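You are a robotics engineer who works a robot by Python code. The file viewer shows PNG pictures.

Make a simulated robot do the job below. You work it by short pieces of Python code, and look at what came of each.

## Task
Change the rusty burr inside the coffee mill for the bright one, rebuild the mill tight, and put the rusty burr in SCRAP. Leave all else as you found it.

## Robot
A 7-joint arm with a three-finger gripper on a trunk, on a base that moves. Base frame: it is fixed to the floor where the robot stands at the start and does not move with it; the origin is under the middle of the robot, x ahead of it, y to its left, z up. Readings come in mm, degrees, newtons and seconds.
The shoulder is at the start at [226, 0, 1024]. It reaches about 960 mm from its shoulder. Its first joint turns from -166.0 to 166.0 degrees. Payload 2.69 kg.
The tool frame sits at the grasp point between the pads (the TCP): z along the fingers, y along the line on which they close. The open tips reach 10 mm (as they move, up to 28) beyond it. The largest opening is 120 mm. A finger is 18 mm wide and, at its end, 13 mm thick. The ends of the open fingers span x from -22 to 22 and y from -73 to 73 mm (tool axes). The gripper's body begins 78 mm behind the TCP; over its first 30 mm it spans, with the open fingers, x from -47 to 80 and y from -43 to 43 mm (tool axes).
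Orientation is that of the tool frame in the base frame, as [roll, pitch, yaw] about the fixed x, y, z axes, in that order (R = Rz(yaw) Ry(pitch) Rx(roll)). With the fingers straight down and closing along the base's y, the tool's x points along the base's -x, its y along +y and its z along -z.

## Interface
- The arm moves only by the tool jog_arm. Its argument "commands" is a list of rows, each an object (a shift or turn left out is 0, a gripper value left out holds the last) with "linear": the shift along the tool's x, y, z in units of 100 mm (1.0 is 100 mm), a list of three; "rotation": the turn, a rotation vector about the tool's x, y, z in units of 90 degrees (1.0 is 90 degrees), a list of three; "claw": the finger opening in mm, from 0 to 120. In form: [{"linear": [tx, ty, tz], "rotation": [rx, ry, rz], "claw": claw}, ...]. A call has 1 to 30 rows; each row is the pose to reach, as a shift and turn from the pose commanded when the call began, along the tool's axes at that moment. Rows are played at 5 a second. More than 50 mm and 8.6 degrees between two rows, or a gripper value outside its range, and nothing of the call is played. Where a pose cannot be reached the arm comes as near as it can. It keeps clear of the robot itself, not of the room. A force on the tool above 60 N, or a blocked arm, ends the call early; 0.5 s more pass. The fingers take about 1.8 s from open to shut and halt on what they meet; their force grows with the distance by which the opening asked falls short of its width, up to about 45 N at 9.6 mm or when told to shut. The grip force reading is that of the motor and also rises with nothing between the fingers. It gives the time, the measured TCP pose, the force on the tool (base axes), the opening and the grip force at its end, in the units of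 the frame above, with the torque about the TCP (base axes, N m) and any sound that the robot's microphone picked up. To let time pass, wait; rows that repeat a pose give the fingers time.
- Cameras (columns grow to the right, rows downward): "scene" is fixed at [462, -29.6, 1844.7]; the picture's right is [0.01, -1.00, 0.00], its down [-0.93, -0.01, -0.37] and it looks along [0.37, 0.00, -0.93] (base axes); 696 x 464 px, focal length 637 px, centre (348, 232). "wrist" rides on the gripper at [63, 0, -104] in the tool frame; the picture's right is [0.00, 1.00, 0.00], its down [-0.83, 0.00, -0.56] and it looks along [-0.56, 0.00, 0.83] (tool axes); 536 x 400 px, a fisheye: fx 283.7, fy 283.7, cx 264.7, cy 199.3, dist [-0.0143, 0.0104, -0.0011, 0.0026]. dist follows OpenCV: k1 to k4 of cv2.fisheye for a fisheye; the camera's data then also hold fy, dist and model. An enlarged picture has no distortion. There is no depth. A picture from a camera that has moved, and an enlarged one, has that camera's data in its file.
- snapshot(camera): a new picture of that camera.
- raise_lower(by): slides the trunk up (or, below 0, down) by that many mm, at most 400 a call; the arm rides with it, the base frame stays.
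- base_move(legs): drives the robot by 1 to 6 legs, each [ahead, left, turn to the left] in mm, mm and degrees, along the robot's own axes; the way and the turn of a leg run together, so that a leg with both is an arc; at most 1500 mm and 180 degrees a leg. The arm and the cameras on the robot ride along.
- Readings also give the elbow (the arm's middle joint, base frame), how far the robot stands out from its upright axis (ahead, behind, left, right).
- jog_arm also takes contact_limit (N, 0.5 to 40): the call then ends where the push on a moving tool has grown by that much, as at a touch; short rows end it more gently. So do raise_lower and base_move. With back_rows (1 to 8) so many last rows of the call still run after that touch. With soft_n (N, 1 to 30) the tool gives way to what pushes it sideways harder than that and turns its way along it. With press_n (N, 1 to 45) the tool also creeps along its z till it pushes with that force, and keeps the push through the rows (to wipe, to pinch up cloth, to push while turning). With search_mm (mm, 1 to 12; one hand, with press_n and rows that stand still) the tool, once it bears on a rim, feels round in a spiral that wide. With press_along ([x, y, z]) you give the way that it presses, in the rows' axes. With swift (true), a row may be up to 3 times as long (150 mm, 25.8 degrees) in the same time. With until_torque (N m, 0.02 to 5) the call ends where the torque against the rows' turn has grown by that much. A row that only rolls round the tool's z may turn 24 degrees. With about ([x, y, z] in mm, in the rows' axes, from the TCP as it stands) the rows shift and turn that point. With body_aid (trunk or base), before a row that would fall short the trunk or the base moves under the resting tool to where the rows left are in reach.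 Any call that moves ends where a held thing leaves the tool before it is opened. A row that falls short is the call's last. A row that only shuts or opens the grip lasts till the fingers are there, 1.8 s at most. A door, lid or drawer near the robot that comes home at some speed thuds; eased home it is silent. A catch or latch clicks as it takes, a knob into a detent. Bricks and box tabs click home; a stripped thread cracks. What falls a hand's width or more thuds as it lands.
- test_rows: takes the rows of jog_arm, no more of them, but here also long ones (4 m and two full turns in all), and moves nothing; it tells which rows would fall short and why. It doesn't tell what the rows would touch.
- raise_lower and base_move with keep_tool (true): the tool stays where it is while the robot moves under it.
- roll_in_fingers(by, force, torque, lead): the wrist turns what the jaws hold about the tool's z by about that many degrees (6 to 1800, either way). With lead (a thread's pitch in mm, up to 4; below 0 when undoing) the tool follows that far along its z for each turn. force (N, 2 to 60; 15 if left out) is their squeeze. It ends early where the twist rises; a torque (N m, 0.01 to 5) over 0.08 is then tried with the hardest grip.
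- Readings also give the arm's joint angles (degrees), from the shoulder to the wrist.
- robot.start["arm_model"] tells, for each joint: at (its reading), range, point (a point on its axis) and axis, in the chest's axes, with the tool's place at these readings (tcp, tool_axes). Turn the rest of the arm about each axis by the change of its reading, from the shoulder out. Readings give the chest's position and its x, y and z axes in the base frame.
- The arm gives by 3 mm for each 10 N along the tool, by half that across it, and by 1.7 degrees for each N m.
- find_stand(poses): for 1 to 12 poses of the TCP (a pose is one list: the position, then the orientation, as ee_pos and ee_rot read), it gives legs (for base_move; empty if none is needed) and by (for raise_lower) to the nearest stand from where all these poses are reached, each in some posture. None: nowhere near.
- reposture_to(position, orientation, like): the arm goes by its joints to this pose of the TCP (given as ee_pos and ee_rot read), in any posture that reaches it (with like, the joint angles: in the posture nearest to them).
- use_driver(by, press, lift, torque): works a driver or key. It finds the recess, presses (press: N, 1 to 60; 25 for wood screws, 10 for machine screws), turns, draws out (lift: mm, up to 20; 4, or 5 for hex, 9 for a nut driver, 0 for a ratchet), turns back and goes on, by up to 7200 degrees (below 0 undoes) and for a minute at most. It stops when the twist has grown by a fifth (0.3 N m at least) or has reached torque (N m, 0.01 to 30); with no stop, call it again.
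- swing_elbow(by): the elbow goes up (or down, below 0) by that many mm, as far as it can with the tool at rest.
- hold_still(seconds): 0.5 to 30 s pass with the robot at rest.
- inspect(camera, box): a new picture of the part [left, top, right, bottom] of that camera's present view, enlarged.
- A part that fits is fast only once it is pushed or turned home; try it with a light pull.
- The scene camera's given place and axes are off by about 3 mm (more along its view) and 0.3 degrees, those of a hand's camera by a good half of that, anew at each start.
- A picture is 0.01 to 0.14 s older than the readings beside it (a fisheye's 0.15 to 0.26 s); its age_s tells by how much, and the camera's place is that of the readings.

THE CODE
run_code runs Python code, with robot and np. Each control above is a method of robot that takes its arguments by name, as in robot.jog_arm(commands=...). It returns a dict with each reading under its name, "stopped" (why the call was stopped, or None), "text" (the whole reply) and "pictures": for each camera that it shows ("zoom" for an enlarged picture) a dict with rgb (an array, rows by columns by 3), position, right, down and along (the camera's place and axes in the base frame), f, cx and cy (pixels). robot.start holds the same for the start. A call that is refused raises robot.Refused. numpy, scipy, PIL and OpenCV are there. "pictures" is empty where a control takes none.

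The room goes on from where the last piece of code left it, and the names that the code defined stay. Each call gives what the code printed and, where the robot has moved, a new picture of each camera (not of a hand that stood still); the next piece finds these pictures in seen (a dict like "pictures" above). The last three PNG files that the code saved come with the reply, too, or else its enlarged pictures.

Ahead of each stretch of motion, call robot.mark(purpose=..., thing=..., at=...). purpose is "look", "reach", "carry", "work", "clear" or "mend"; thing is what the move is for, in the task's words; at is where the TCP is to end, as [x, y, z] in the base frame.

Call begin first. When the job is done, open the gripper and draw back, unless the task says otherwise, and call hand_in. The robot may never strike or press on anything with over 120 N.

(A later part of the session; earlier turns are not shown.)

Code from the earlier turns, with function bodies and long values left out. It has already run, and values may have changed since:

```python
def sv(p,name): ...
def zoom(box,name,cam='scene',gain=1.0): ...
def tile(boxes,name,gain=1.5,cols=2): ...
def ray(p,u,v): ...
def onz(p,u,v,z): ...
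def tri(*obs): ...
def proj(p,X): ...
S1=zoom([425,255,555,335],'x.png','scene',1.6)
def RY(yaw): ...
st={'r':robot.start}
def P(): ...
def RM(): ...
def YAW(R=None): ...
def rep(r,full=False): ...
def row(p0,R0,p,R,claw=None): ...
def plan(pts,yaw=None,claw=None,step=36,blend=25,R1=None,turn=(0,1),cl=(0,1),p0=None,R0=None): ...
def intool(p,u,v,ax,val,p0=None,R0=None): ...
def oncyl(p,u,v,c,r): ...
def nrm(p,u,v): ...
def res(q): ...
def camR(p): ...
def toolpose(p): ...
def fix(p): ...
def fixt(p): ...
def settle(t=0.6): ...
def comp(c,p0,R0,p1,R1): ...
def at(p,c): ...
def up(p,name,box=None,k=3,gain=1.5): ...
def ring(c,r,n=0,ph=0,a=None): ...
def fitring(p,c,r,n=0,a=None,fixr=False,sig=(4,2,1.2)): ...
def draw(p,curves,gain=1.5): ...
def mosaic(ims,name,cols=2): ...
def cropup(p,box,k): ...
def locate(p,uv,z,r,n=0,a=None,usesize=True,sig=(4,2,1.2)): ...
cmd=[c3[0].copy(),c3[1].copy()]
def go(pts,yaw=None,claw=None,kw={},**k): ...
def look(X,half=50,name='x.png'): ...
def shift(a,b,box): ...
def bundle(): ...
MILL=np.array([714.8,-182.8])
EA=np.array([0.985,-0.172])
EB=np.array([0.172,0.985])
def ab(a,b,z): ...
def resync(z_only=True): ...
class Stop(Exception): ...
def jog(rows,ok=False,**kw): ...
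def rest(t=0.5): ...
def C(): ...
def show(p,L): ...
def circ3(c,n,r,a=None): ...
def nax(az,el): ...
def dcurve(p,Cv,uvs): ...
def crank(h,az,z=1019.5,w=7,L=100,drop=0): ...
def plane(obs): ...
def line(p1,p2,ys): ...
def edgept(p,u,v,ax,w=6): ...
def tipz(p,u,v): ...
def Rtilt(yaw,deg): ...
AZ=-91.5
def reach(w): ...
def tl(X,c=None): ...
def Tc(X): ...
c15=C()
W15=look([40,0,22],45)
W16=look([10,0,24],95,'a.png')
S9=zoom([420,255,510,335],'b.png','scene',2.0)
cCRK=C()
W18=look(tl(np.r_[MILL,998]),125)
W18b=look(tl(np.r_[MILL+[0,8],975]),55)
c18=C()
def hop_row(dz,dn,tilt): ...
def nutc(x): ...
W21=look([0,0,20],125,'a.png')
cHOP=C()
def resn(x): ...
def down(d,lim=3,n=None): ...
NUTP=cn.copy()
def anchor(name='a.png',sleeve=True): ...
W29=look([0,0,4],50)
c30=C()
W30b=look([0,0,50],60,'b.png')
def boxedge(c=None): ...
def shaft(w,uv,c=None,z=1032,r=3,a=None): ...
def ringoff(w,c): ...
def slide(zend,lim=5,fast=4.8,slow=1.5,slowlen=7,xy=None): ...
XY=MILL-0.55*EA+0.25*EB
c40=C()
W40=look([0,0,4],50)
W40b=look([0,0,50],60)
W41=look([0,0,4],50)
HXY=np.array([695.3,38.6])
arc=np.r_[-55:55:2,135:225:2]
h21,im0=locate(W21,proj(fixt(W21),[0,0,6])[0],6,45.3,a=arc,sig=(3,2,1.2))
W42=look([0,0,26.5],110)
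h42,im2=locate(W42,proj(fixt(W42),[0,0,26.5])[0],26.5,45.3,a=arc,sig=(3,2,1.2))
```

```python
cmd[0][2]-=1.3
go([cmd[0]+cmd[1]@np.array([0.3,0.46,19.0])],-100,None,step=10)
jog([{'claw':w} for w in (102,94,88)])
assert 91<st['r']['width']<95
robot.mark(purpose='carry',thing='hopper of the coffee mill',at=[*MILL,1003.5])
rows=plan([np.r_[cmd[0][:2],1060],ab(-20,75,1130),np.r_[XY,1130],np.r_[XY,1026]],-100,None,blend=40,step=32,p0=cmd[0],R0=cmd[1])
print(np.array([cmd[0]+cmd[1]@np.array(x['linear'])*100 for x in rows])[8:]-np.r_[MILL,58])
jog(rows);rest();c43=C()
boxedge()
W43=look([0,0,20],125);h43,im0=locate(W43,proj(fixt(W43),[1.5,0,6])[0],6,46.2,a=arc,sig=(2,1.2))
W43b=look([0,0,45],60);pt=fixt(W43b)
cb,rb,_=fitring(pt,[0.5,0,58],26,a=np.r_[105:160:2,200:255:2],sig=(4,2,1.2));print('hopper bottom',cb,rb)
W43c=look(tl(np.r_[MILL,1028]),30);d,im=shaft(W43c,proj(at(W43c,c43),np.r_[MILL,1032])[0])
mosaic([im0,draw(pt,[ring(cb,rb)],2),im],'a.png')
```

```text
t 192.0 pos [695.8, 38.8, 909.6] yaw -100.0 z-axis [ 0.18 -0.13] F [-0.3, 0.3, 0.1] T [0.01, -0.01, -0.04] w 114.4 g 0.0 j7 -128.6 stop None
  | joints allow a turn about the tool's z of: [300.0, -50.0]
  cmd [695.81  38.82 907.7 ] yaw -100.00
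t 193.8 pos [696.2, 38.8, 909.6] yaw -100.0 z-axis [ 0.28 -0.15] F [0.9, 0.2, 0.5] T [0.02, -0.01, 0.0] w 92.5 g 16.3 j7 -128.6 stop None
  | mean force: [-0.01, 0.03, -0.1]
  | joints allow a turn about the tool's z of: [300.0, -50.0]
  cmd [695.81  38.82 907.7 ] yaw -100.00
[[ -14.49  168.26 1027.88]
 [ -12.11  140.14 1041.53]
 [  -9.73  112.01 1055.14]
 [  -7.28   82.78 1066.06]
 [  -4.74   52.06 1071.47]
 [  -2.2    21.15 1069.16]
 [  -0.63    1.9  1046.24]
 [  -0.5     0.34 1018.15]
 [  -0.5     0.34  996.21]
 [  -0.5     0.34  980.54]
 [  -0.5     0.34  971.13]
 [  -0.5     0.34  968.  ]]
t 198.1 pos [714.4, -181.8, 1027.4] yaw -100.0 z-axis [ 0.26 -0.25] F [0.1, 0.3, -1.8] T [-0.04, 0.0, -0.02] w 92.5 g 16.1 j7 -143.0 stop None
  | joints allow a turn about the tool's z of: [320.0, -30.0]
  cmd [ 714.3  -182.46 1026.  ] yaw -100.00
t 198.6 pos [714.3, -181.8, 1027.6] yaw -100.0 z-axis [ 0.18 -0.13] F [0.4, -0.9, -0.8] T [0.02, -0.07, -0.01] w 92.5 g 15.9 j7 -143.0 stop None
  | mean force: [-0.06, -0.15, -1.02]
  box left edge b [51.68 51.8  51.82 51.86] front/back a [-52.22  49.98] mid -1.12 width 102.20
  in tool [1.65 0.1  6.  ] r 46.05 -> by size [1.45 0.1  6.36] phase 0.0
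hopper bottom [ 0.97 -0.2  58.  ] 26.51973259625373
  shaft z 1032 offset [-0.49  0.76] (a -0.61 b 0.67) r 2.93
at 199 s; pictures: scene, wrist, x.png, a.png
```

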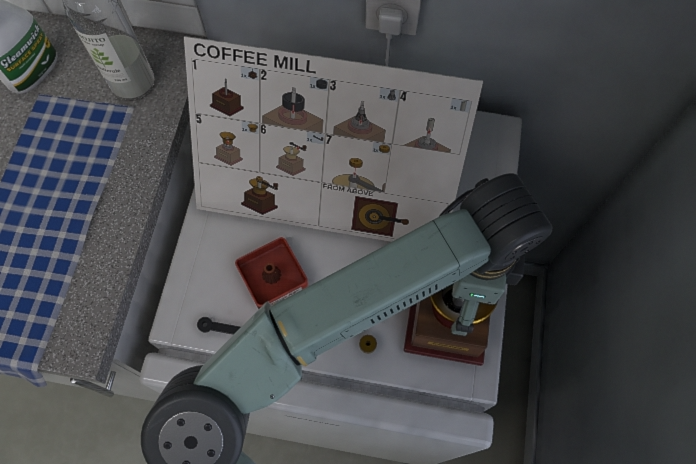

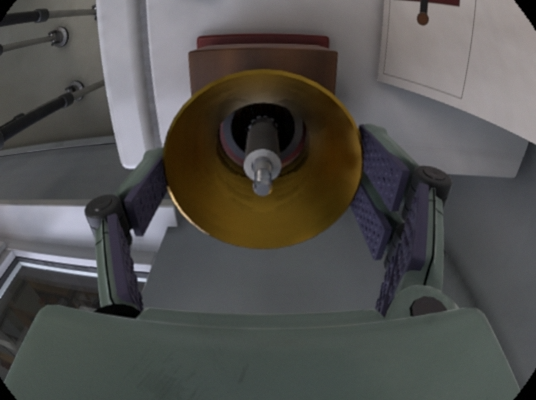

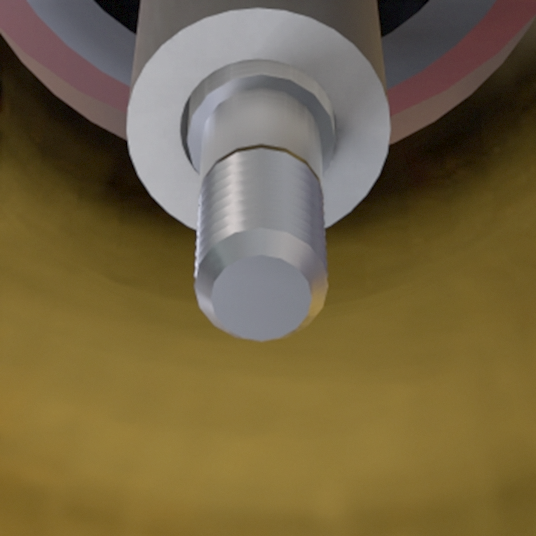

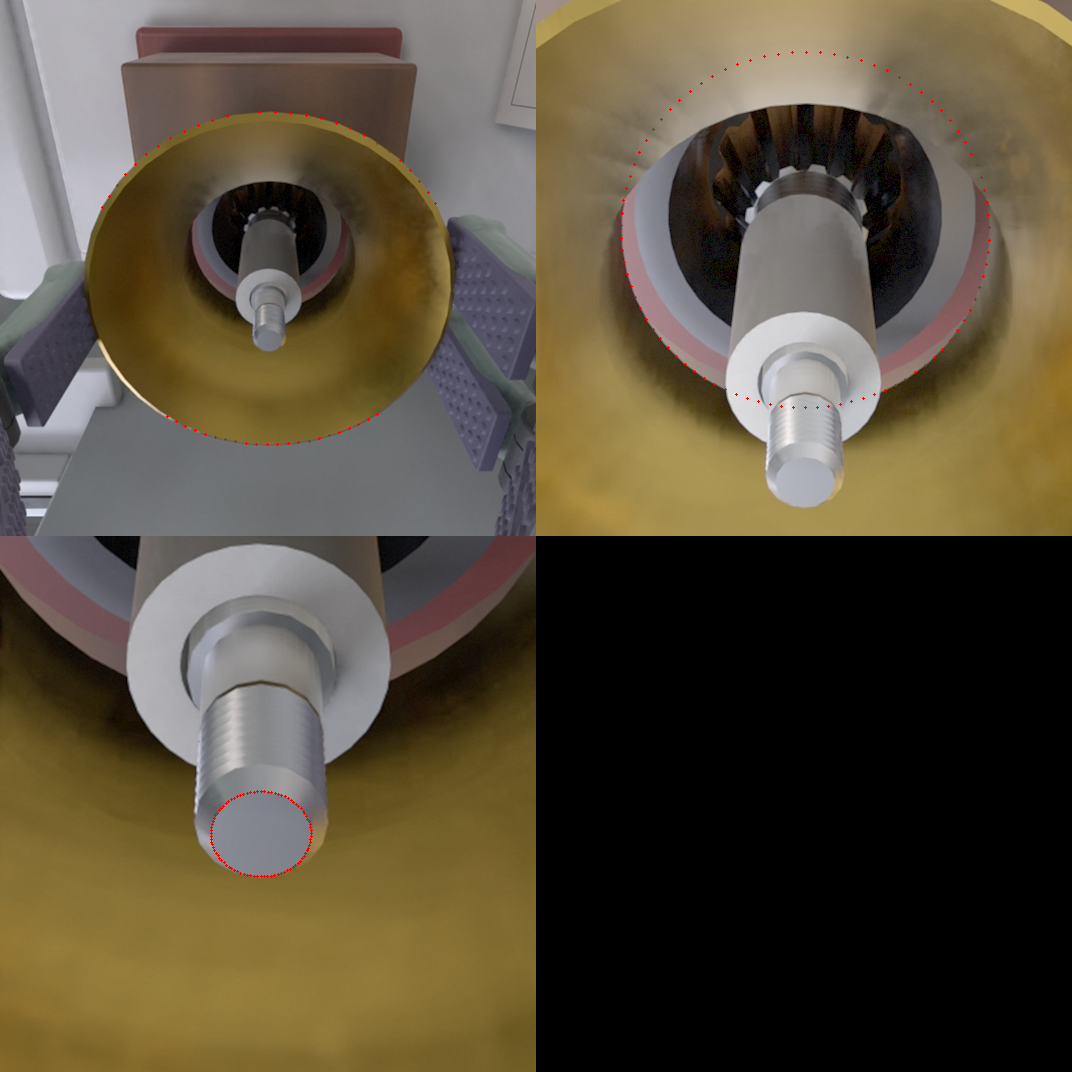

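```python
slide(998,lim=5,fast=3,xy=XY-0.3*EA-0.4*EB);rest();c44=C()
W44=look(tl(np.r_[MILL,998],c18),125);W44b=look(tl(np.r_[MILL+[0,8],975],c18),55)
print('shaft shift',shift(W18,W44,(245,295,300,375)),'box',shift(W18,W44,(95,5,200,60)),shift(W18,W44,(350,5,450,60)))
mosaic([draw(W18,[],1.8),draw(W44,[],1.8),draw(W18b,[],2),draw(W44b,[],2)],'a.png')
```

```text
t 201.2 pos [713.9, -181.0, 1004.7] yaw -100.0 z-axis [ 0.28 -0.15] F [0.3, 0.6, 0.3] T [-0.02, -0.04, -0.02] w 92.5 g 16.0 j7 -143.9 stop stopped in row 11: the force on the tool changed by as much as was asked; the commanded pose now lies on the row's line, as far along as the tool got
  | joints allow a turn about the tool's z of: [320.0, -30.0]
  | stopped in row 11: the force on the tool changed by as much as was asked; the commanded pose now lies on the row's line, as far along as the tool got
  (cmd not updated)
  resync [ 713.88 -182.1  1004.96] -> [ 713.94 -182.8  1004.96]
t 201.8 pos [713.9, -181.0, 1004.7] yaw -100.0 z-axis [ 0.28 -0.15] F [-0.1, 0.5, -0.5] T [-0.03, -0.03, -0.03] w 92.5 g 16.3 j7 -143.9 stop None
  | mean force: [-0.05, 0.13, 0.21]
shaft shift (array([-1.43,  9.26]), 0.9053488373756409) box (array([-0.26,  9.  ]), 0.9917581081390381) (array([-2.07,  9.41]), 0.9882733225822449)
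at 202 s; pictures: scene, wrist, x.png, a.png
```

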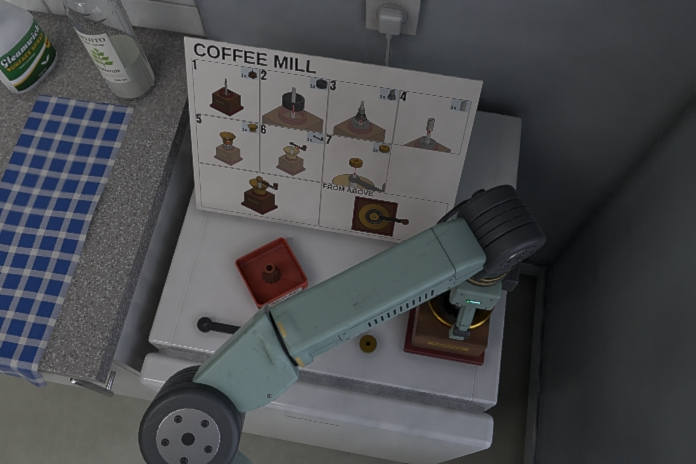

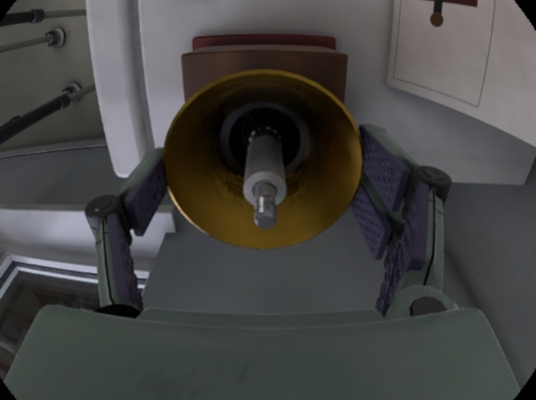

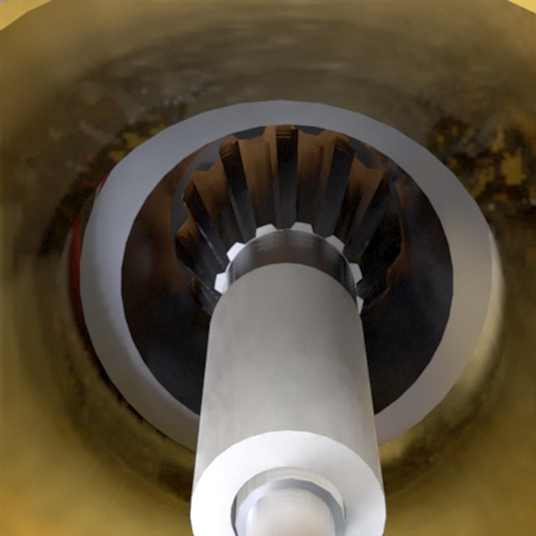

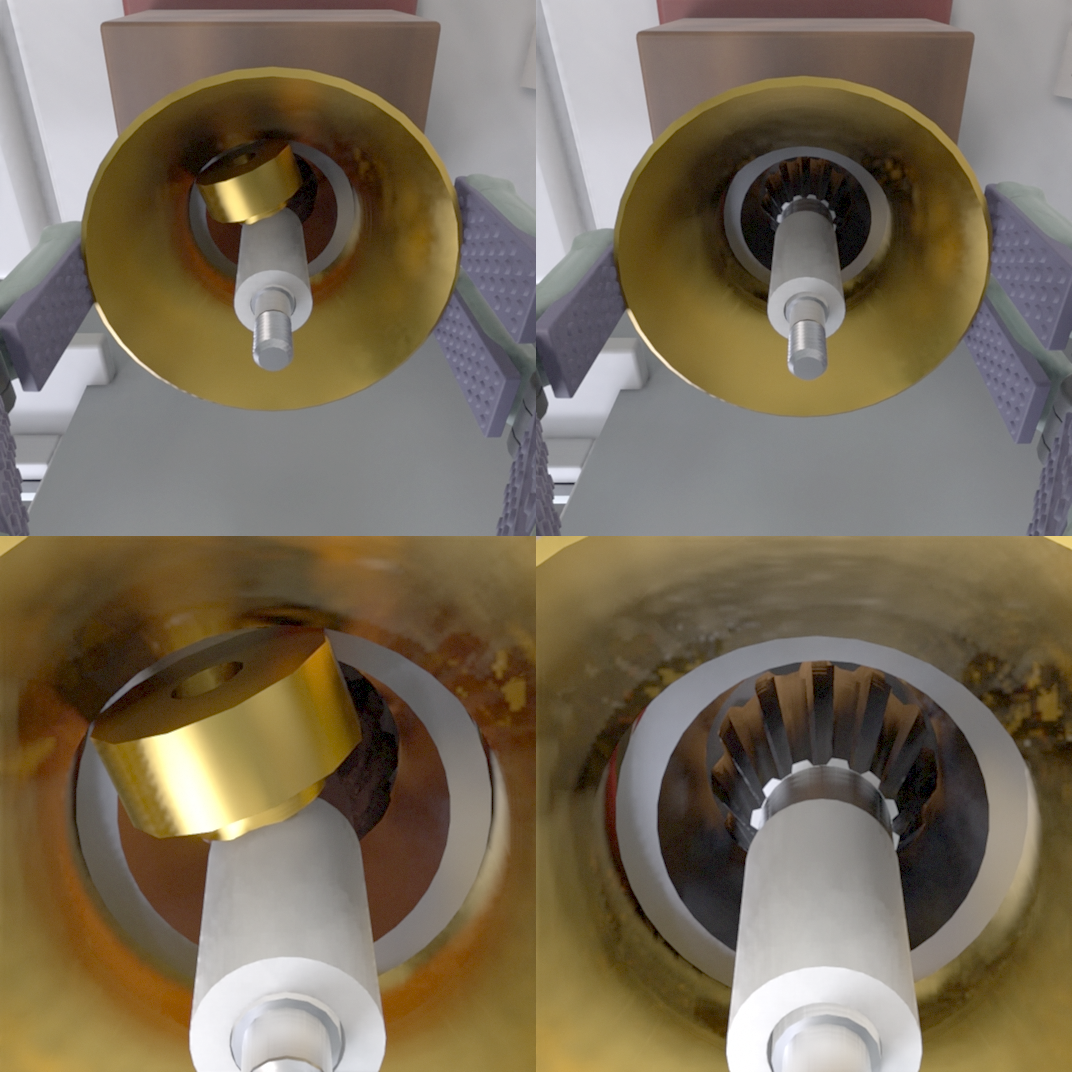

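```python
robot.mark(purpose='clear',thing='hopper of the coffee mill',at=(cmd[0]+[0,0,40]).tolist())
jog([{'linear':[0,0.006,0]},{'linear':[0,0.006,0],'claw':110}])
robot.mark(purpose='reach',thing='crank of the coffee mill',at=cCRK[0].tolist())
CXY=np.array([698.3,160.0])
go([cmd[0]+[0,0,62],ab(0,70,1067),np.r_[CXY,1000],np.r_[CXY,895]],-100,32,blend=40,step=38,cl=(0.3,0.8));rest();c45=C()
W45=look([40.5,0,37],42)
h45,im=locate(W45,proj(fixt(W45),[40.5,0,37])[0],37,11.86,a=np.r_[-150:150:2],sig=(12,6,3,1.2))
h45b,im1=locate(W45,proj(fixt(W45),h45)[0],h45[2],4.3,sig=(2,1.2))
h15b,_=locate(W15,(269,291),19.0,4.3,sig=(2,1.2))
W45b=look([0,0,40],95)
def armline(w,z,xs=(25,0,-20,-38)):
    pt=fixt(w);o=[]
    for x in xs:
        e=[]
        for y in (-7,7):
            u,v=proj(pt,[x,y+h45[1],z])[0];e.append(onz(*edgept(pt,int(u),int(v),0,8),z)[1])
        o.append((x,np.mean(e),e[1]-e[0]))
    o=np.array(o);print(o.T,'angle',np.degrees(np.polyfit(o[:,0],o[:,1],1)[0]));return o
armline(W45b,h45[2]+3)
mosaic([im,im1,draw(W45b,[])],'a.png')
S17=zoom([420,255,510,335],'b.png','scene',2.0)
print('hopper vs before',shift(S9,S17,(230,395,430,430)),shift(S9,S17,(125,130,160,280)))
```

```text
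t 202.6 pos [713.9, -181.0, 1004.7] yaw -100.0 z-axis [ 0.28 -0.15] F [-0.9, -0.5, -0.1] T [0.04, 0.02, 0.02] w 110.1 g 0.0 j7 -143.9 stop None
  | joints allow a turn about the tool's z of: [320.0, -30.0]
  cmd [ 714.53 -182.91 1004.96] yaw -100.00
t 206.5 pos [697.5, 159.2, 893.9] yaw -100.1 z-axis [ 0.28 -0.15] F [0.1, 0.4, 0.5] T [0.0, -0.02, 0.02] w 31.8 g 0.1 j7 -112.1 stop None
  | joints allow a turn about the tool's z of: [280.0, -60.0]
  cmd [698.3 160.  895. ] yaw -100.00
t 207.0 pos [697.5, 159.2, 894.4] yaw -100.1 z-axis [ 0.28 -0.15] F [0.7, 0.7, 0.2] T [0.0, 0.02, 0.02] w 31.8 g 0.0 j7 -112.1 stop None
  | mean force: [-0.15, -0.41, 0.0]
  in tool [40.51 -0.46 37.  ] r 11.99 -> by size [40.75 -0.45 35.41] phase 0.0
  in tool [40.75 -0.45 35.41] r 4.32 -> by size [40.85 -0.45 34.72] phase 0.0
  in tool [40.62 -0.22 19.  ] r 4.32 -> by size [40.73 -0.22 18.35] phase 0.0
[[ 25.     0.   -20.   -38.  ]
 [ -0.43  -0.33  -0.38  -0.44]
 [ 13.82  13.94  13.83  13.59]] angle 0.017233596046718033
hopper vs before (array([-2.43,  1.96]), 0.9951636791229248) (array([-2.41,  1.85]), 0.9804424047470093)
at 207 s; pictures: scene, wrist, x.png, a.png, b.png
```

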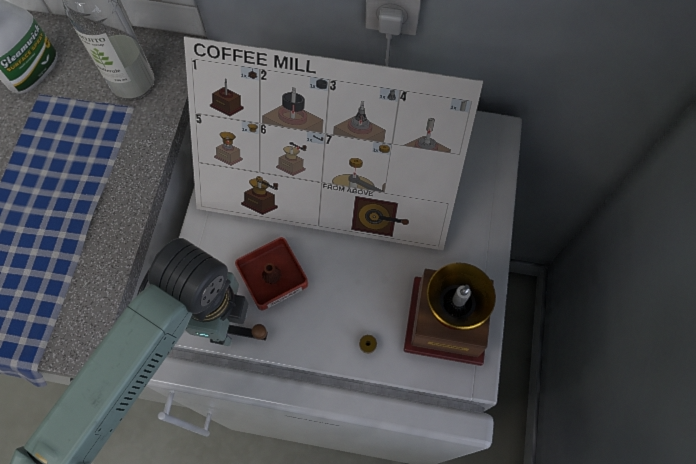

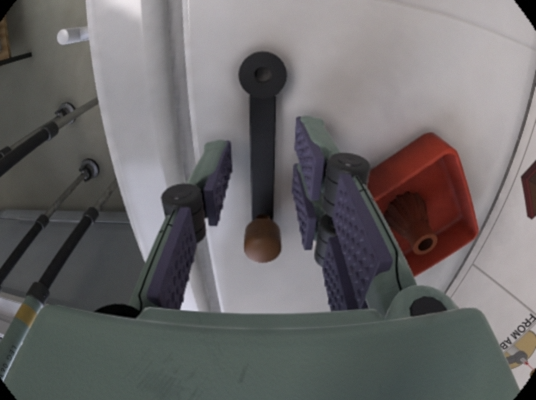

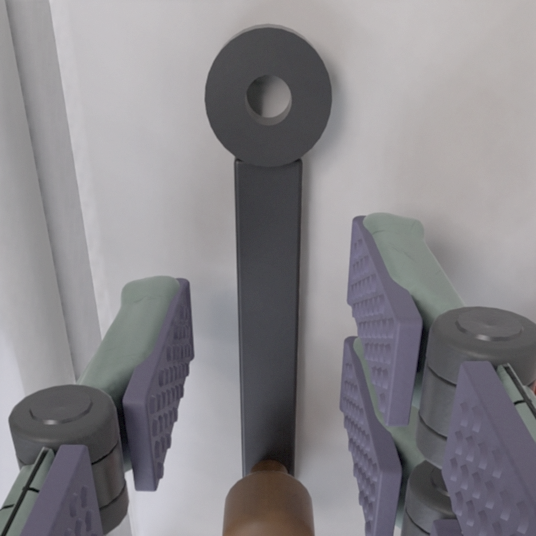

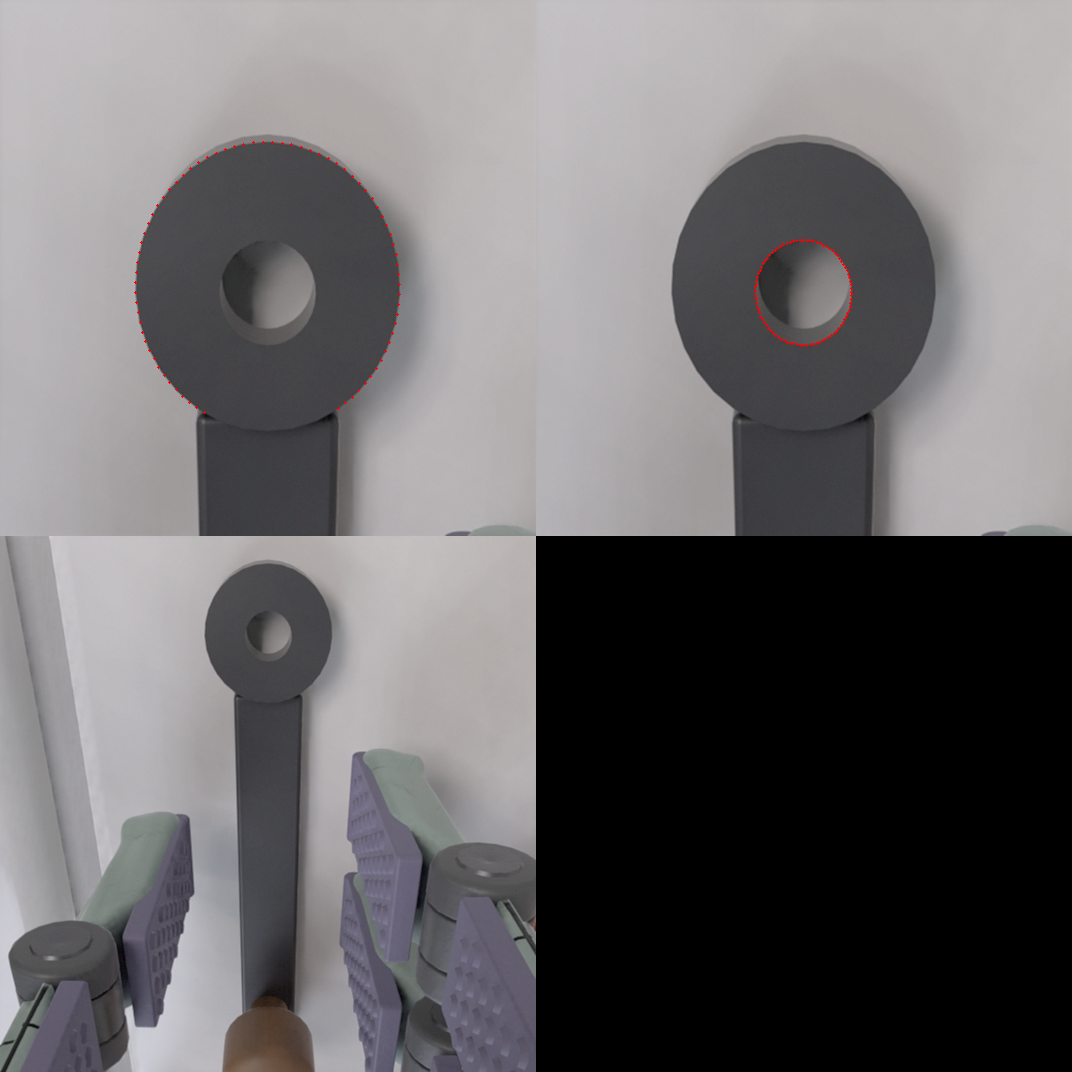

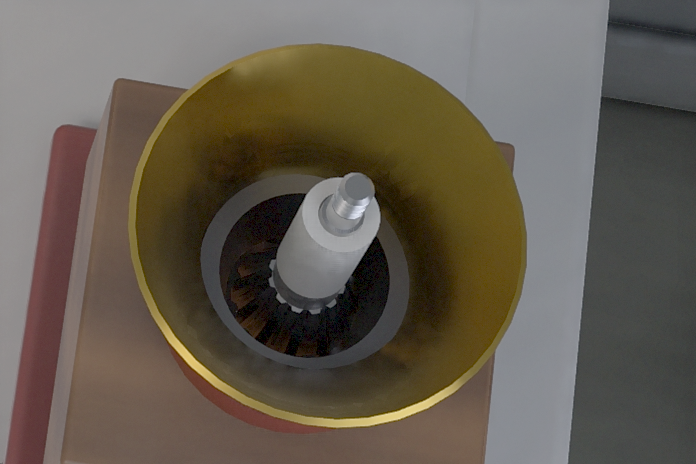

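```python
r=jog([{'linear':[0,-0.003,d/100],'claw':w} for d,w in ((4,28),(8,24),(11,24),(13,24),(14.5,24),(16,24),(17,24),(18,24),(19,24),(20,24))],ok=True,contact_limit=2.0)
resync()
jog([{'linear':[0,0,d/100],'claw':w} for d,w in ((-0.1,19),(0.3,14),(0.4,7))])
assert 13<st['r']['width']<15.5
robot.mark(purpose='carry',thing='crank of the coffee mill',at=ab(0,-40.6,1039).tolist())
go([cmd[0]+[0,0,12]],-100,None,step=6);rest()
W46=look([40,0,22],45)
h46,im=locate(W46,proj(fixt(W46),[40.6,-0.2,19.5])[0],19.0,4.3,sig=(6,3,1.2),usesize=False)
W46b=look([10,0,24],95);print('knob/arm vs before',shift(W16,W46b,(235,500,300,536)))
mosaic([im,draw(W46b,[]),draw(W15,[]),draw(W16,[])],'a.png')
```

```text
t 209.2 pos [697.3, 160.6, 879.1] yaw -100.1 z-axis [ 0.28 -0.15] F [0.3, 0.2, -0.3] T [0.01, -0.01, 0.01] w 23.9 g 0.3 j7 -112.3 stop stopped in row 8: the force on the tool changed by as much as was asked; the commanded pose now lies on the row's line, as far along as the tool got
  | joints allow a turn about the tool's z of: [280.0, -60.0]
  | stopped in row 8: the force on the tool changed by as much as was asked; the commanded pose now lies on the row's line, as far along as the tool got
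  (cmd not updated)
  resync [697.41 160.47 878.65] -> [698.3  160.   878.65]
t 210.5 pos [697.3, 160.6, 879.0] yaw -100.0 z-axis [ 0.36 -0.27] F [0.4, 1.1, 2.3] T [-0.01, 0.03, -0.03] w 14.0 g 25.2 j7 -112.3 stop None
  | joints allow a turn about the tool's z of: [280.0, -60.0]
  cmd [698.3  160.   878.25] yaw -100.00
t 211.3 pos [699.1, 160.4, 890.0] yaw -100.0 z-axis [ 0.38 -0.17] F [-0.9, 0.3, -1.1] T [0.03, 0.02, -0.01] w 14.0 g 25.5 j7 -112.1 stop None
  | joints allow a turn about the tool's z of: [280.0, -60.0]
  cmd [698.3  160.   890.25] yaw -100.00
t 211.8 pos [699.1, 160.5, 889.8] yaw -100.0 z-axis [ 0.39 -0.07] F [-0.4, -0.2, 0.1] T [0.0, 0.01, -0.01] w 14.0 g 25.5 j7 -112.1 stop None
  | mean force: [-0.13, 0.02, -0.95]
  in tool [41.05 -0.59 19.  ] r 3.53 -> by size [36.43 -0.76 46.13] phase 0.0
knob/arm vs before (array([-0.38, -2.24]), 0.9584696888923645)
at 212 s; pictures: scene, wrist, x.png, a.png
```

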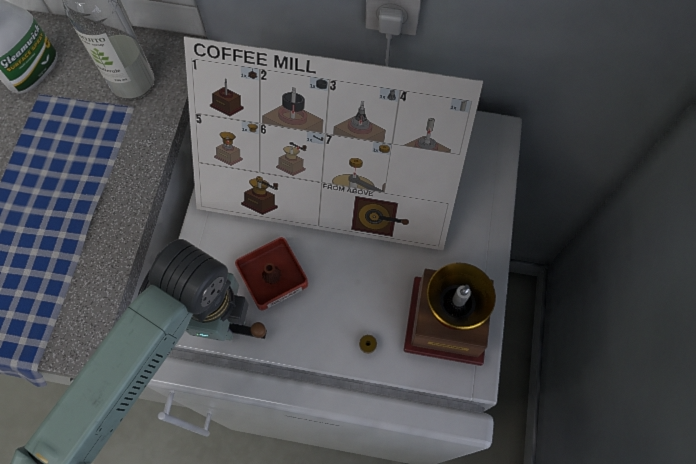

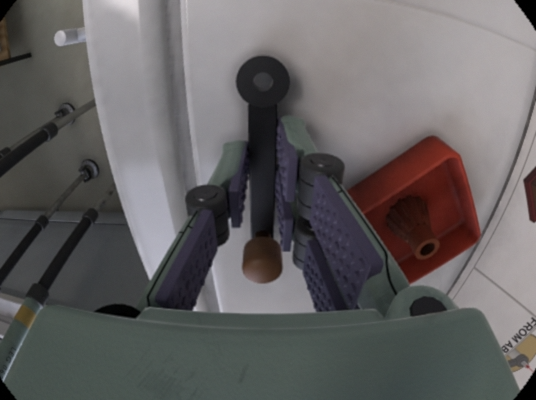

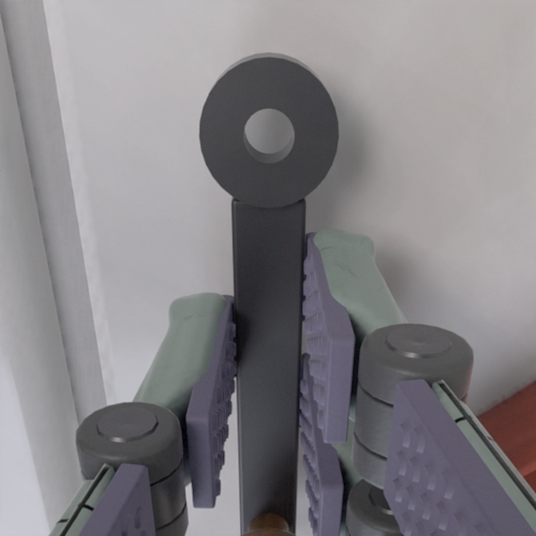

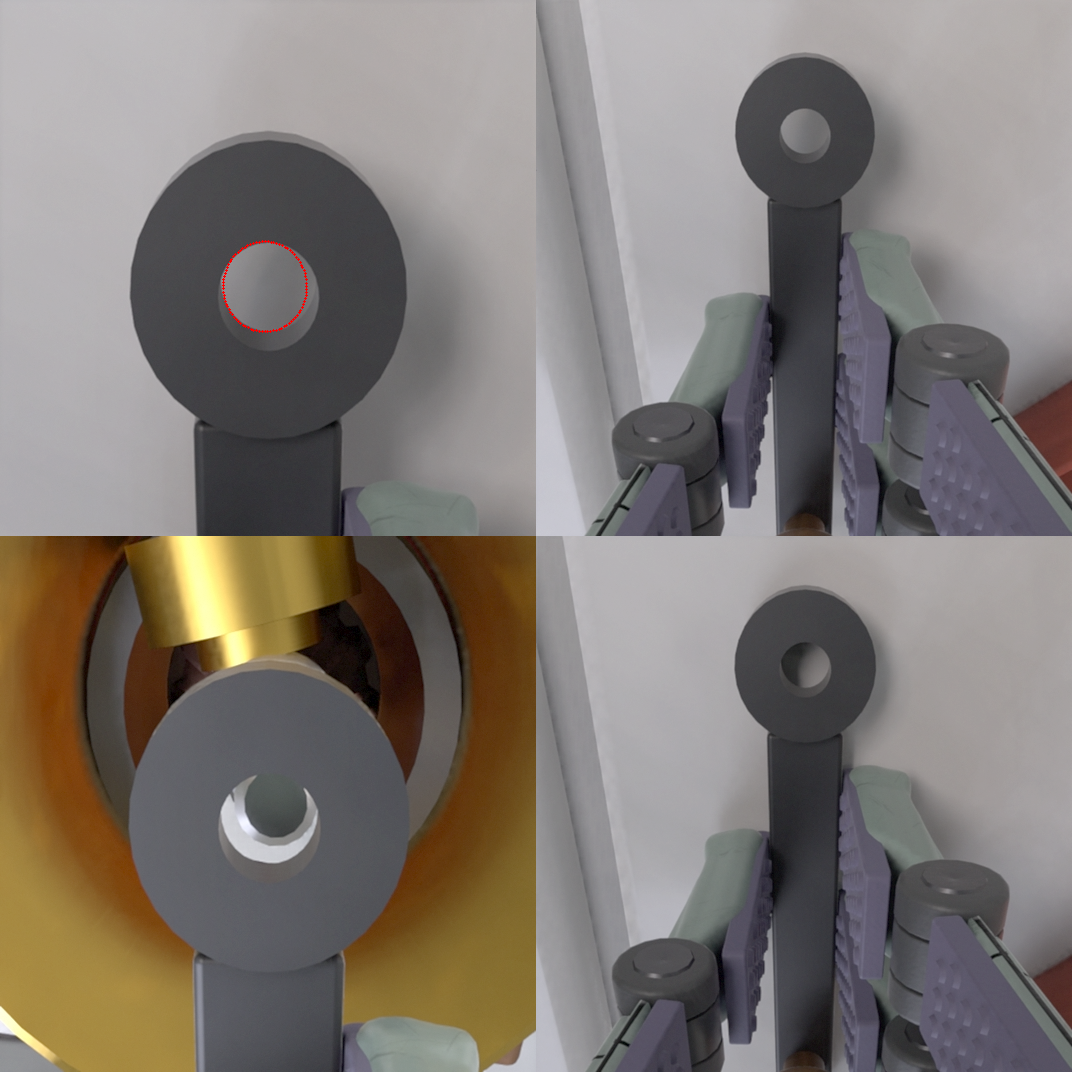

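```python
T=np.r_[c15[0][:2]+[0.3,0.6],1066]
rows=plan([cmd[0]+[0,0,110],ab(-50,140,1092),np.r_[T[:2],1092],T],AZ,None,blend=60,step=34,turn=(0.3,0.85),p0=cmd[0],R0=cmd[1])
t=robot.test_rows(commands=rows)['text'];print(len(rows),t);assert 'every row' in t
jog(rows);rest();c47=C()
W47=look([40,0,22],45);W47z=look([40.5,0,26],22,'b.png')
h47,im=locate(W47,proj(fixt(W47),[40.2,-0.3,20.8])[0],20.8,4.32,sig=(2,1.2),usesize=False)
pt=fixt(W47z)
mosaic([im,draw(pt,[ring(h47,4.32),ring(h47+[0,0,8],4.32),ring(np.r_[h47[:2],34],3)])],'a.png')
```

```text
21 every row is in reach
t 216.3 pos [714.6, -223.9, 1067.1] yaw -91.6 z-axis [-0.3   0.01] F [0.1, 0.1, -0.1] T [0.01, -0.01, 0.03] w 14.0 g 25.4 j7 -151.5 stop None
  | joints allow a turn about the tool's z of: [320.0, -20.0]
  cmd [ 714.14 -222.64 1066.  ] yaw -91.50
t 216.8 pos [714.5, -223.8, 1067.5] yaw -91.6 z-axis [-0.3   0.01] F [-0.4, -1.0, -0.3] T [0.01, 0.04, 0.02] w 14.0 g 25.7 j7 -151.4 stop None
  | mean force: [-0.09, -0.14, -0.69]
  in tool [39.96 -0.31 20.8 ] r 4.33 -> by size [39.99 -0.31 20.61] phase 0.0
at 217 s; pictures: scene, wrist, x.png, b.png, a.png
```

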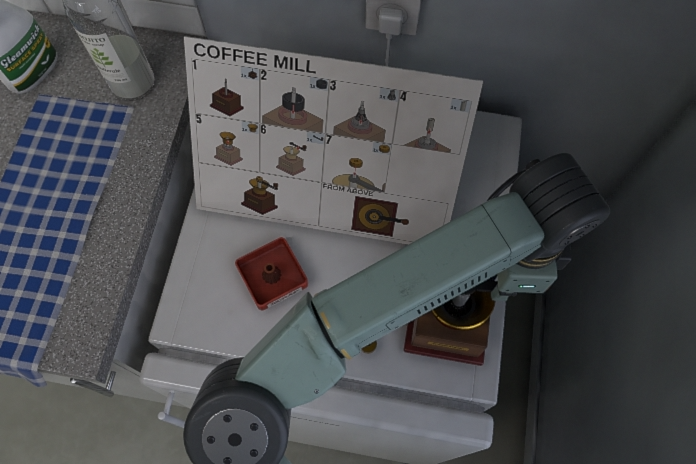

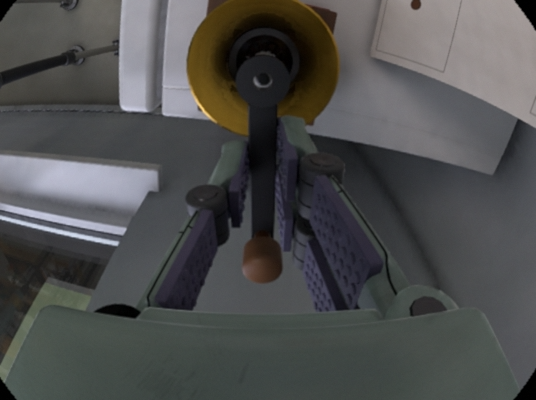

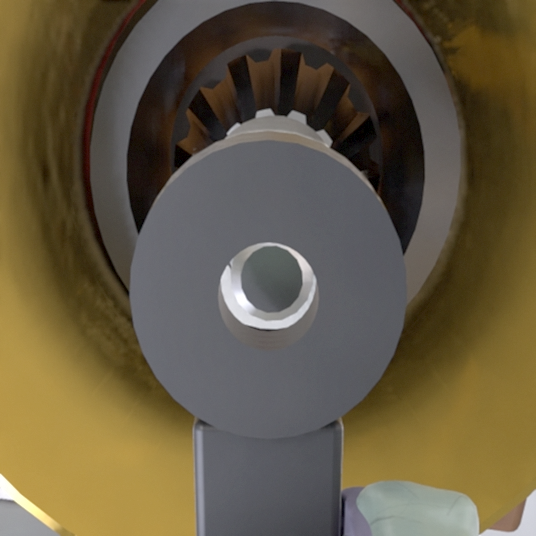

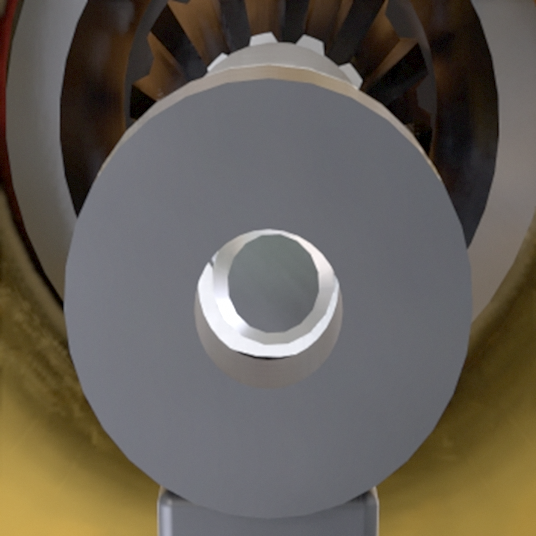

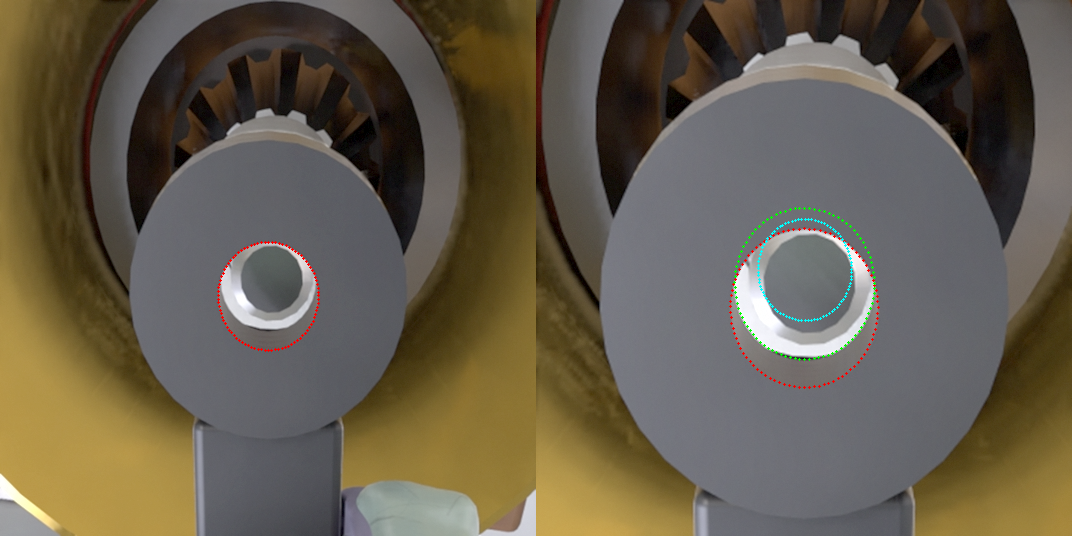

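```python
xy=(cmd[0]+cmd[1]@np.array([-0.8,0.3,0]))[:2]
slide(1035,lim=3.0,fast=2.2,slowlen=8,xy=xy);rest();c48=C()
W48=look([40,0,18],45)
h48,im=locate(W48,proj(fixt(W48),[40,-0.3,20.8])[0],20.8,11.86,a=np.r_[-150:150:2],sig=(2,1.2))
s_,im2=locate(W48,proj(fixt(W48),[40,-0.3,cmd[0][2]-1032])[0],cmd[0][2]-1032,2.95,sig=(3,2,1.2))
mosaic([im,im2],'a.png')
```

```text
t 220.5 pos [714.2, -223.2, 1040.5] yaw -91.7 z-axis [-0.2  -0.09] F [-0.4, -0.1, -0.6] T [0.05, 0.01, 0.04] w 14.0 g 25.4 j7 -152.5 stop stopped in row 16: the force on the tool changed by as much as was asked; the commanded pose now lies on the row's line, as far along as the tool got
  | joints allow a turn about the tool's z of: [330.0, -20.0]
  | stopped in row 16: the force on the tool changed by as much as was asked; the commanded pose now lies on the row's line, as far along as the tool got
  (cmd not updated)
  resync [ 714.4  -223.21 1040.08] -> [ 714.42 -223.45 1040.08]
t 221.0 pos [714.2, -223.2, 1040.5] yaw -91.7 z-axis [-0.2  -0.09] F [0.2, -0.1, -0.7] T [0.04, 0.01, 0.01] w 14.0 g 25.3 j7 -152.5 stop None
  | mean force: [0.31, -0.02, 0.14]
  in tool [40.22 -0.35 20.8 ] r 12.05 -> by size [40.57 -0.34 18.77] phase 0.0
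  in tool [40.44 -0.3   8.08] r 3.54 -> by size [ 44.07  -0.22 -10.78] phase 0.0
at 221 s; pictures: scene, wrist, x.png, a.png
```

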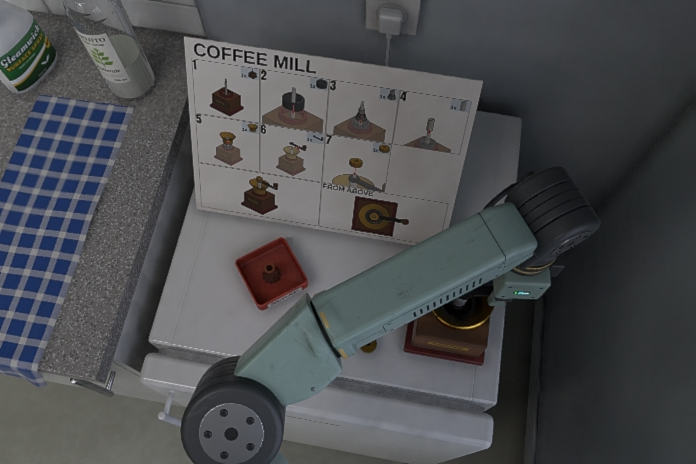

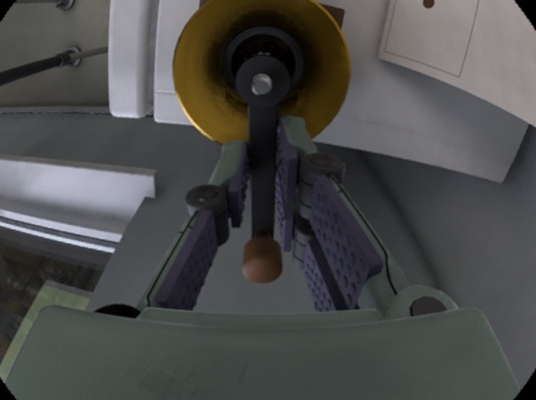

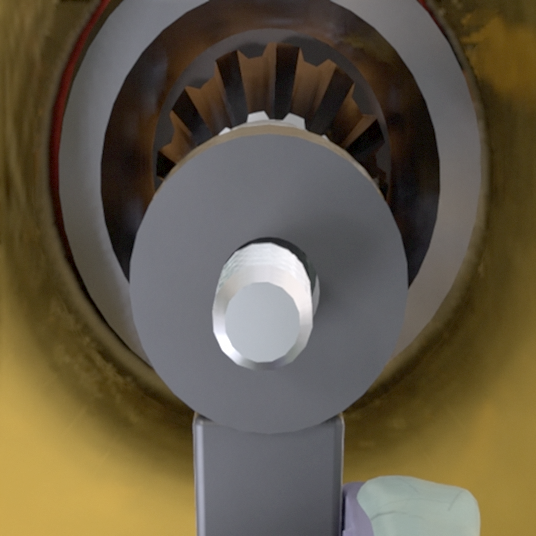

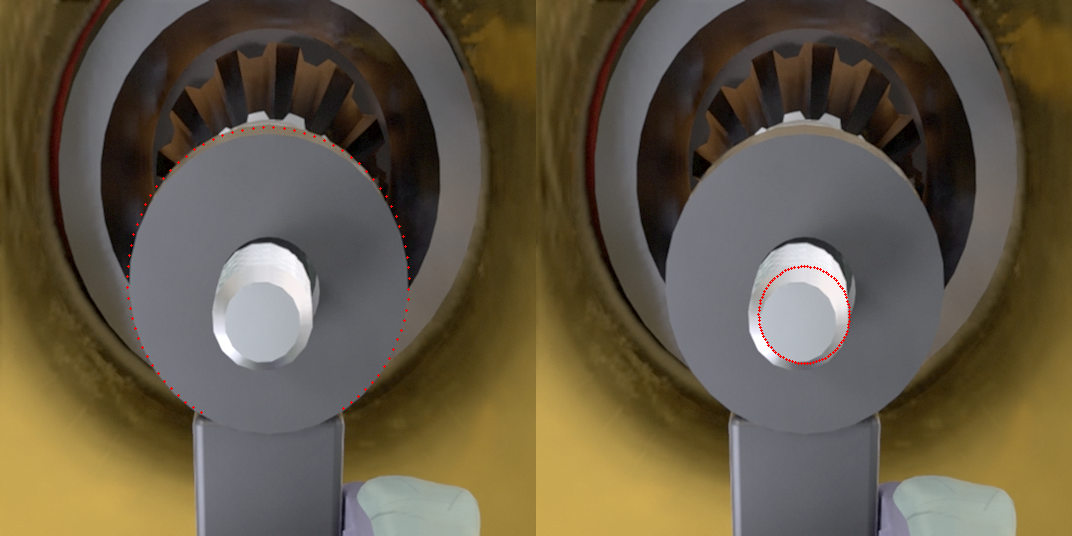

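```python
HUB=np.array([37.0,-0.3,24.5]);h0=cmd[0]+cmd[1]@HUB
rows=[]
for k,dz in [(.3,0),(.7,0),(1,0.1)]:
    R=Rtilt(AZ,6*k);rows.append(row(cmd[0],cmd[1],h0+[0,0,dz]-R@HUB-0.25*k*R[:,1],R))
jog(rows)
robot.mark(purpose='clear',thing='crank of the coffee mill',at=(cmd[0]+[0,0,40]).tolist())
jog([{'claw':w} for w in (17,24,34)])
NXY=NUTP[:2]+[1.2,-0.3]
robot.mark(purpose='reach',thing='nut of the coffee mill',at=[*NXY,881])
go([cmd[0]+[0,0,52],ab(-55,122,1078),np.r_[NXY,900]],-101.3,44,blend=40,step=36,turn=(0.1,0.6),cl=(0.1,0.5));rest();c49=C()
z_=900-863.7
W49=look([0,0,z_],55);n49,im=locate(W49,proj(fixt(W49),[0,0,z_])[0],z_,14,12,sig=(8,4,2,1.2))
mosaic([im],'a.png')
S18=zoom([425,255,555,335],'b.png','scene',1.8)
```

```text
t 221.9 pos [714.1, -225.5, 1036.4] yaw -91.8 z-axis [0.08 5.79] F [-1.1, 0.0, -1.0] T [-0.02, -0.01, 0.04] w 14.0 g 25.2 j7 -152.7 stop None
  | joints allow a turn about the tool's z of: [330.0, -20.0]
  cmd [ 714.11 -225.8  1036.18] yaw -91.50
t 223.1 pos [714.2, -225.3, 1036.5] yaw -91.7 z-axis [0.17 5.59] F [0.9, -0.2, -0.2] T [-0.01, -0.02, -0.01] w 33.6 g 0.0 j7 -152.7 stop None
  | mean force: [-0.07, -0.41, -0.23]
  | joints allow a turn about the tool's z of: [330.0, -20.0]
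  cmd [ 714.11 -225.8  1036.18] yaw -91.50
t 226.5 pos [674.7, -56.7, 899.2] yaw -101.3 z-axis [ 0.04 -0.31] F [0.3, 0.8, 0.1] T [0.0, 0.0, 0.02] w 42.3 g 0.0 j7 -140.2 stop None
  | joints allow a turn about the tool's z of: [310.0, -40.0]
  cmd [674.85 -56.61 900.  ] yaw -101.30
t 227.0 pos [674.7, -56.7, 899.6] yaw -101.3 z-axis [ 0.04 -0.31] F [0.4, -0.1, 1.2] T [-0.02, -0.03, 0.01] w 42.3 g 0.1 j7 -140.2 stop None
  | mean force: [-0.07, -0.35, 0.19]
  in tool [-1.14  0.7  36.3 ] r 14.10 -> by size [-0.7   0.7  35.31] phase 14.9
at 227 s; pictures: scene, wrist, x.png, a.png, b.png
```

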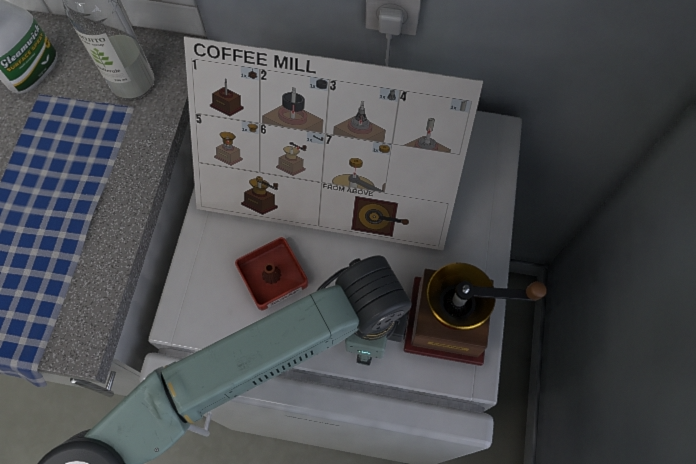

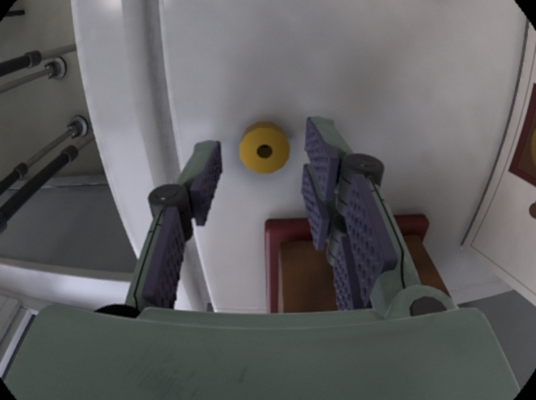

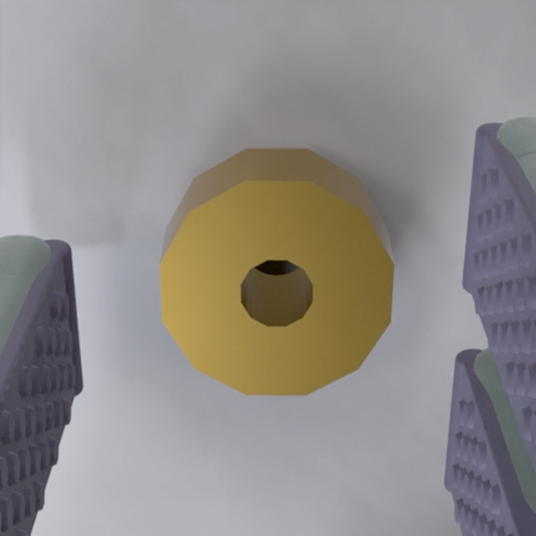

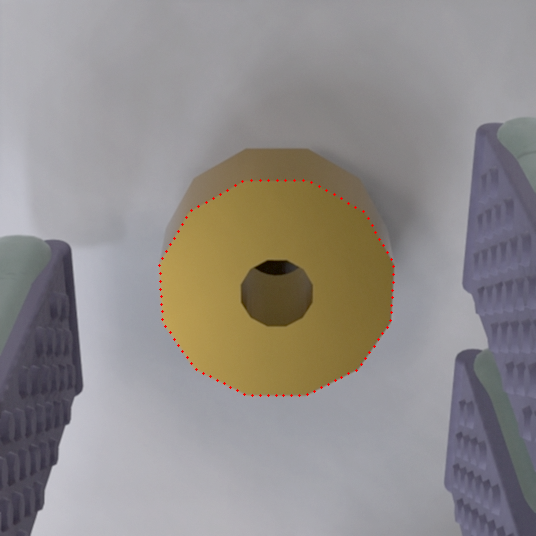

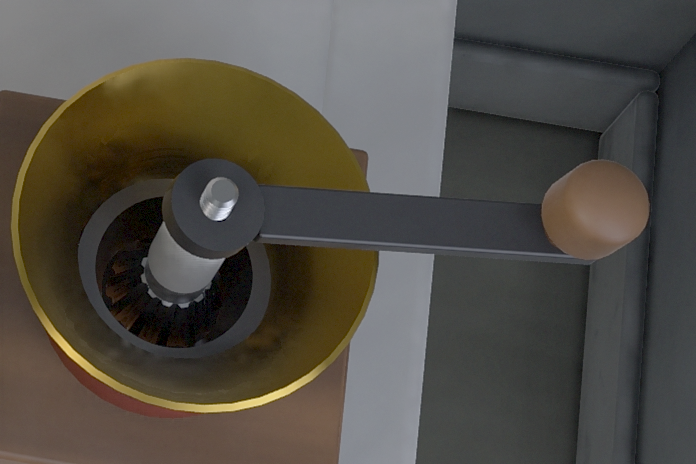

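```python
print('mill vs start',shift(S1,S18,(0,80,60,130)),shift(S1,S18,(300,380,360,460)))
cmd[0][2]-=0.9
go([cmd[0]+cmd[1]@np.array([-0.7,0.6,18.3])],None,None,step=9)
jog([{'claw':w} for w in (34,27,20.5)])
assert 26<st['r']['width']<28.5
robot.mark(purpose='carry',thing='nut of the coffee mill',at=[*MILL,1062])
XN=MILL+[-0.3,0.2]
go([np.r_[cmd[0][:2],1090],np.r_[XN,1090],np.r_[XN,1070]],-101.3,None,blend=50,step=36);rest();c50=C()
W50=look([0,0,21],50);n50,im=locate(W50,proj(fixt(W50),[0,0,17])[0],17,14,12,a=np.r_[-70:70:2,110:250:2],sig=(4,2,1.2))
pt=fixt(W50)
boxedge()
W50b=look([0,0,50],60,'b.png')
mosaic([im,draw(pt,[ring(n50+[0,0,11],14,12,15)])],'a.png')
```

```text
mill vs start (array([184.94, -32.3 ]), 0.9273432493209839) (array([ 0.26, -1.58]), 0.9914783835411072)
t 227.9 pos [675.8, -56.7, 880.6] yaw -101.3 z-axis [ 0.04 -0.31] F [0.8, 0.0, -0.3] T [-0.02, 0.02, 0.01] w 42.3 g 0.0 j7 -140.5 stop None
  | joints allow a turn about the tool's z of: [310.0, -40.0]
  cmd [675.3  -57.41 880.8 ] yaw -101.30
t 229.7 pos [675.7, -56.6, 880.8] yaw -101.3 z-axis [ 0.04 -0.31] F [-0.3, 1.0, -0.3] T [0.0, 0.0, 0.02] w 26.9 g 23.6 j7 -140.5 stop None
  | mean force: [-0.01, 0.19, -0.09]
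  | joints allow a turn about the tool's z of: [310.0, -40.0]
  cmd [675.3  -57.41 880.8 ] yaw -101.30
t 232.6 pos [715.1, -182.1, 1071.9] yaw -101.3 z-axis [-0.06 -0.29] F [0.4, -0.2, 0.4] T [0.0, 0.01, -0.01] w 26.9 g 23.3 j7 -139.6 stop None
  | joints allow a turn about the tool's z of: [310.0, -30.0]
  cmd [ 714.5 -182.6 1070. ] yaw -101.30
t 233.1 pos [715.0, -181.9, 1072.2] yaw -101.3 z-axis [ 0.04 -0.31] F [-0.1, 1.2, -0.7] T [-0.03, 0.0, 0.02] w 26.9 g 23.4 j7 -139.5 stop None
  | mean force: [-0.34, 0.18, -0.15]
  in tool [-0.54  0.   17.  ] r 13.97 -> by size [-0.66  0.   17.24] phase 14.9
  box left edge b [52.22 52.31 52.35 52.45] front/back a [-51.31  51.04] mid -0.14 width 102.34
at 233 s; pictures: scene, wrist, x.png, b.png, a.png
```

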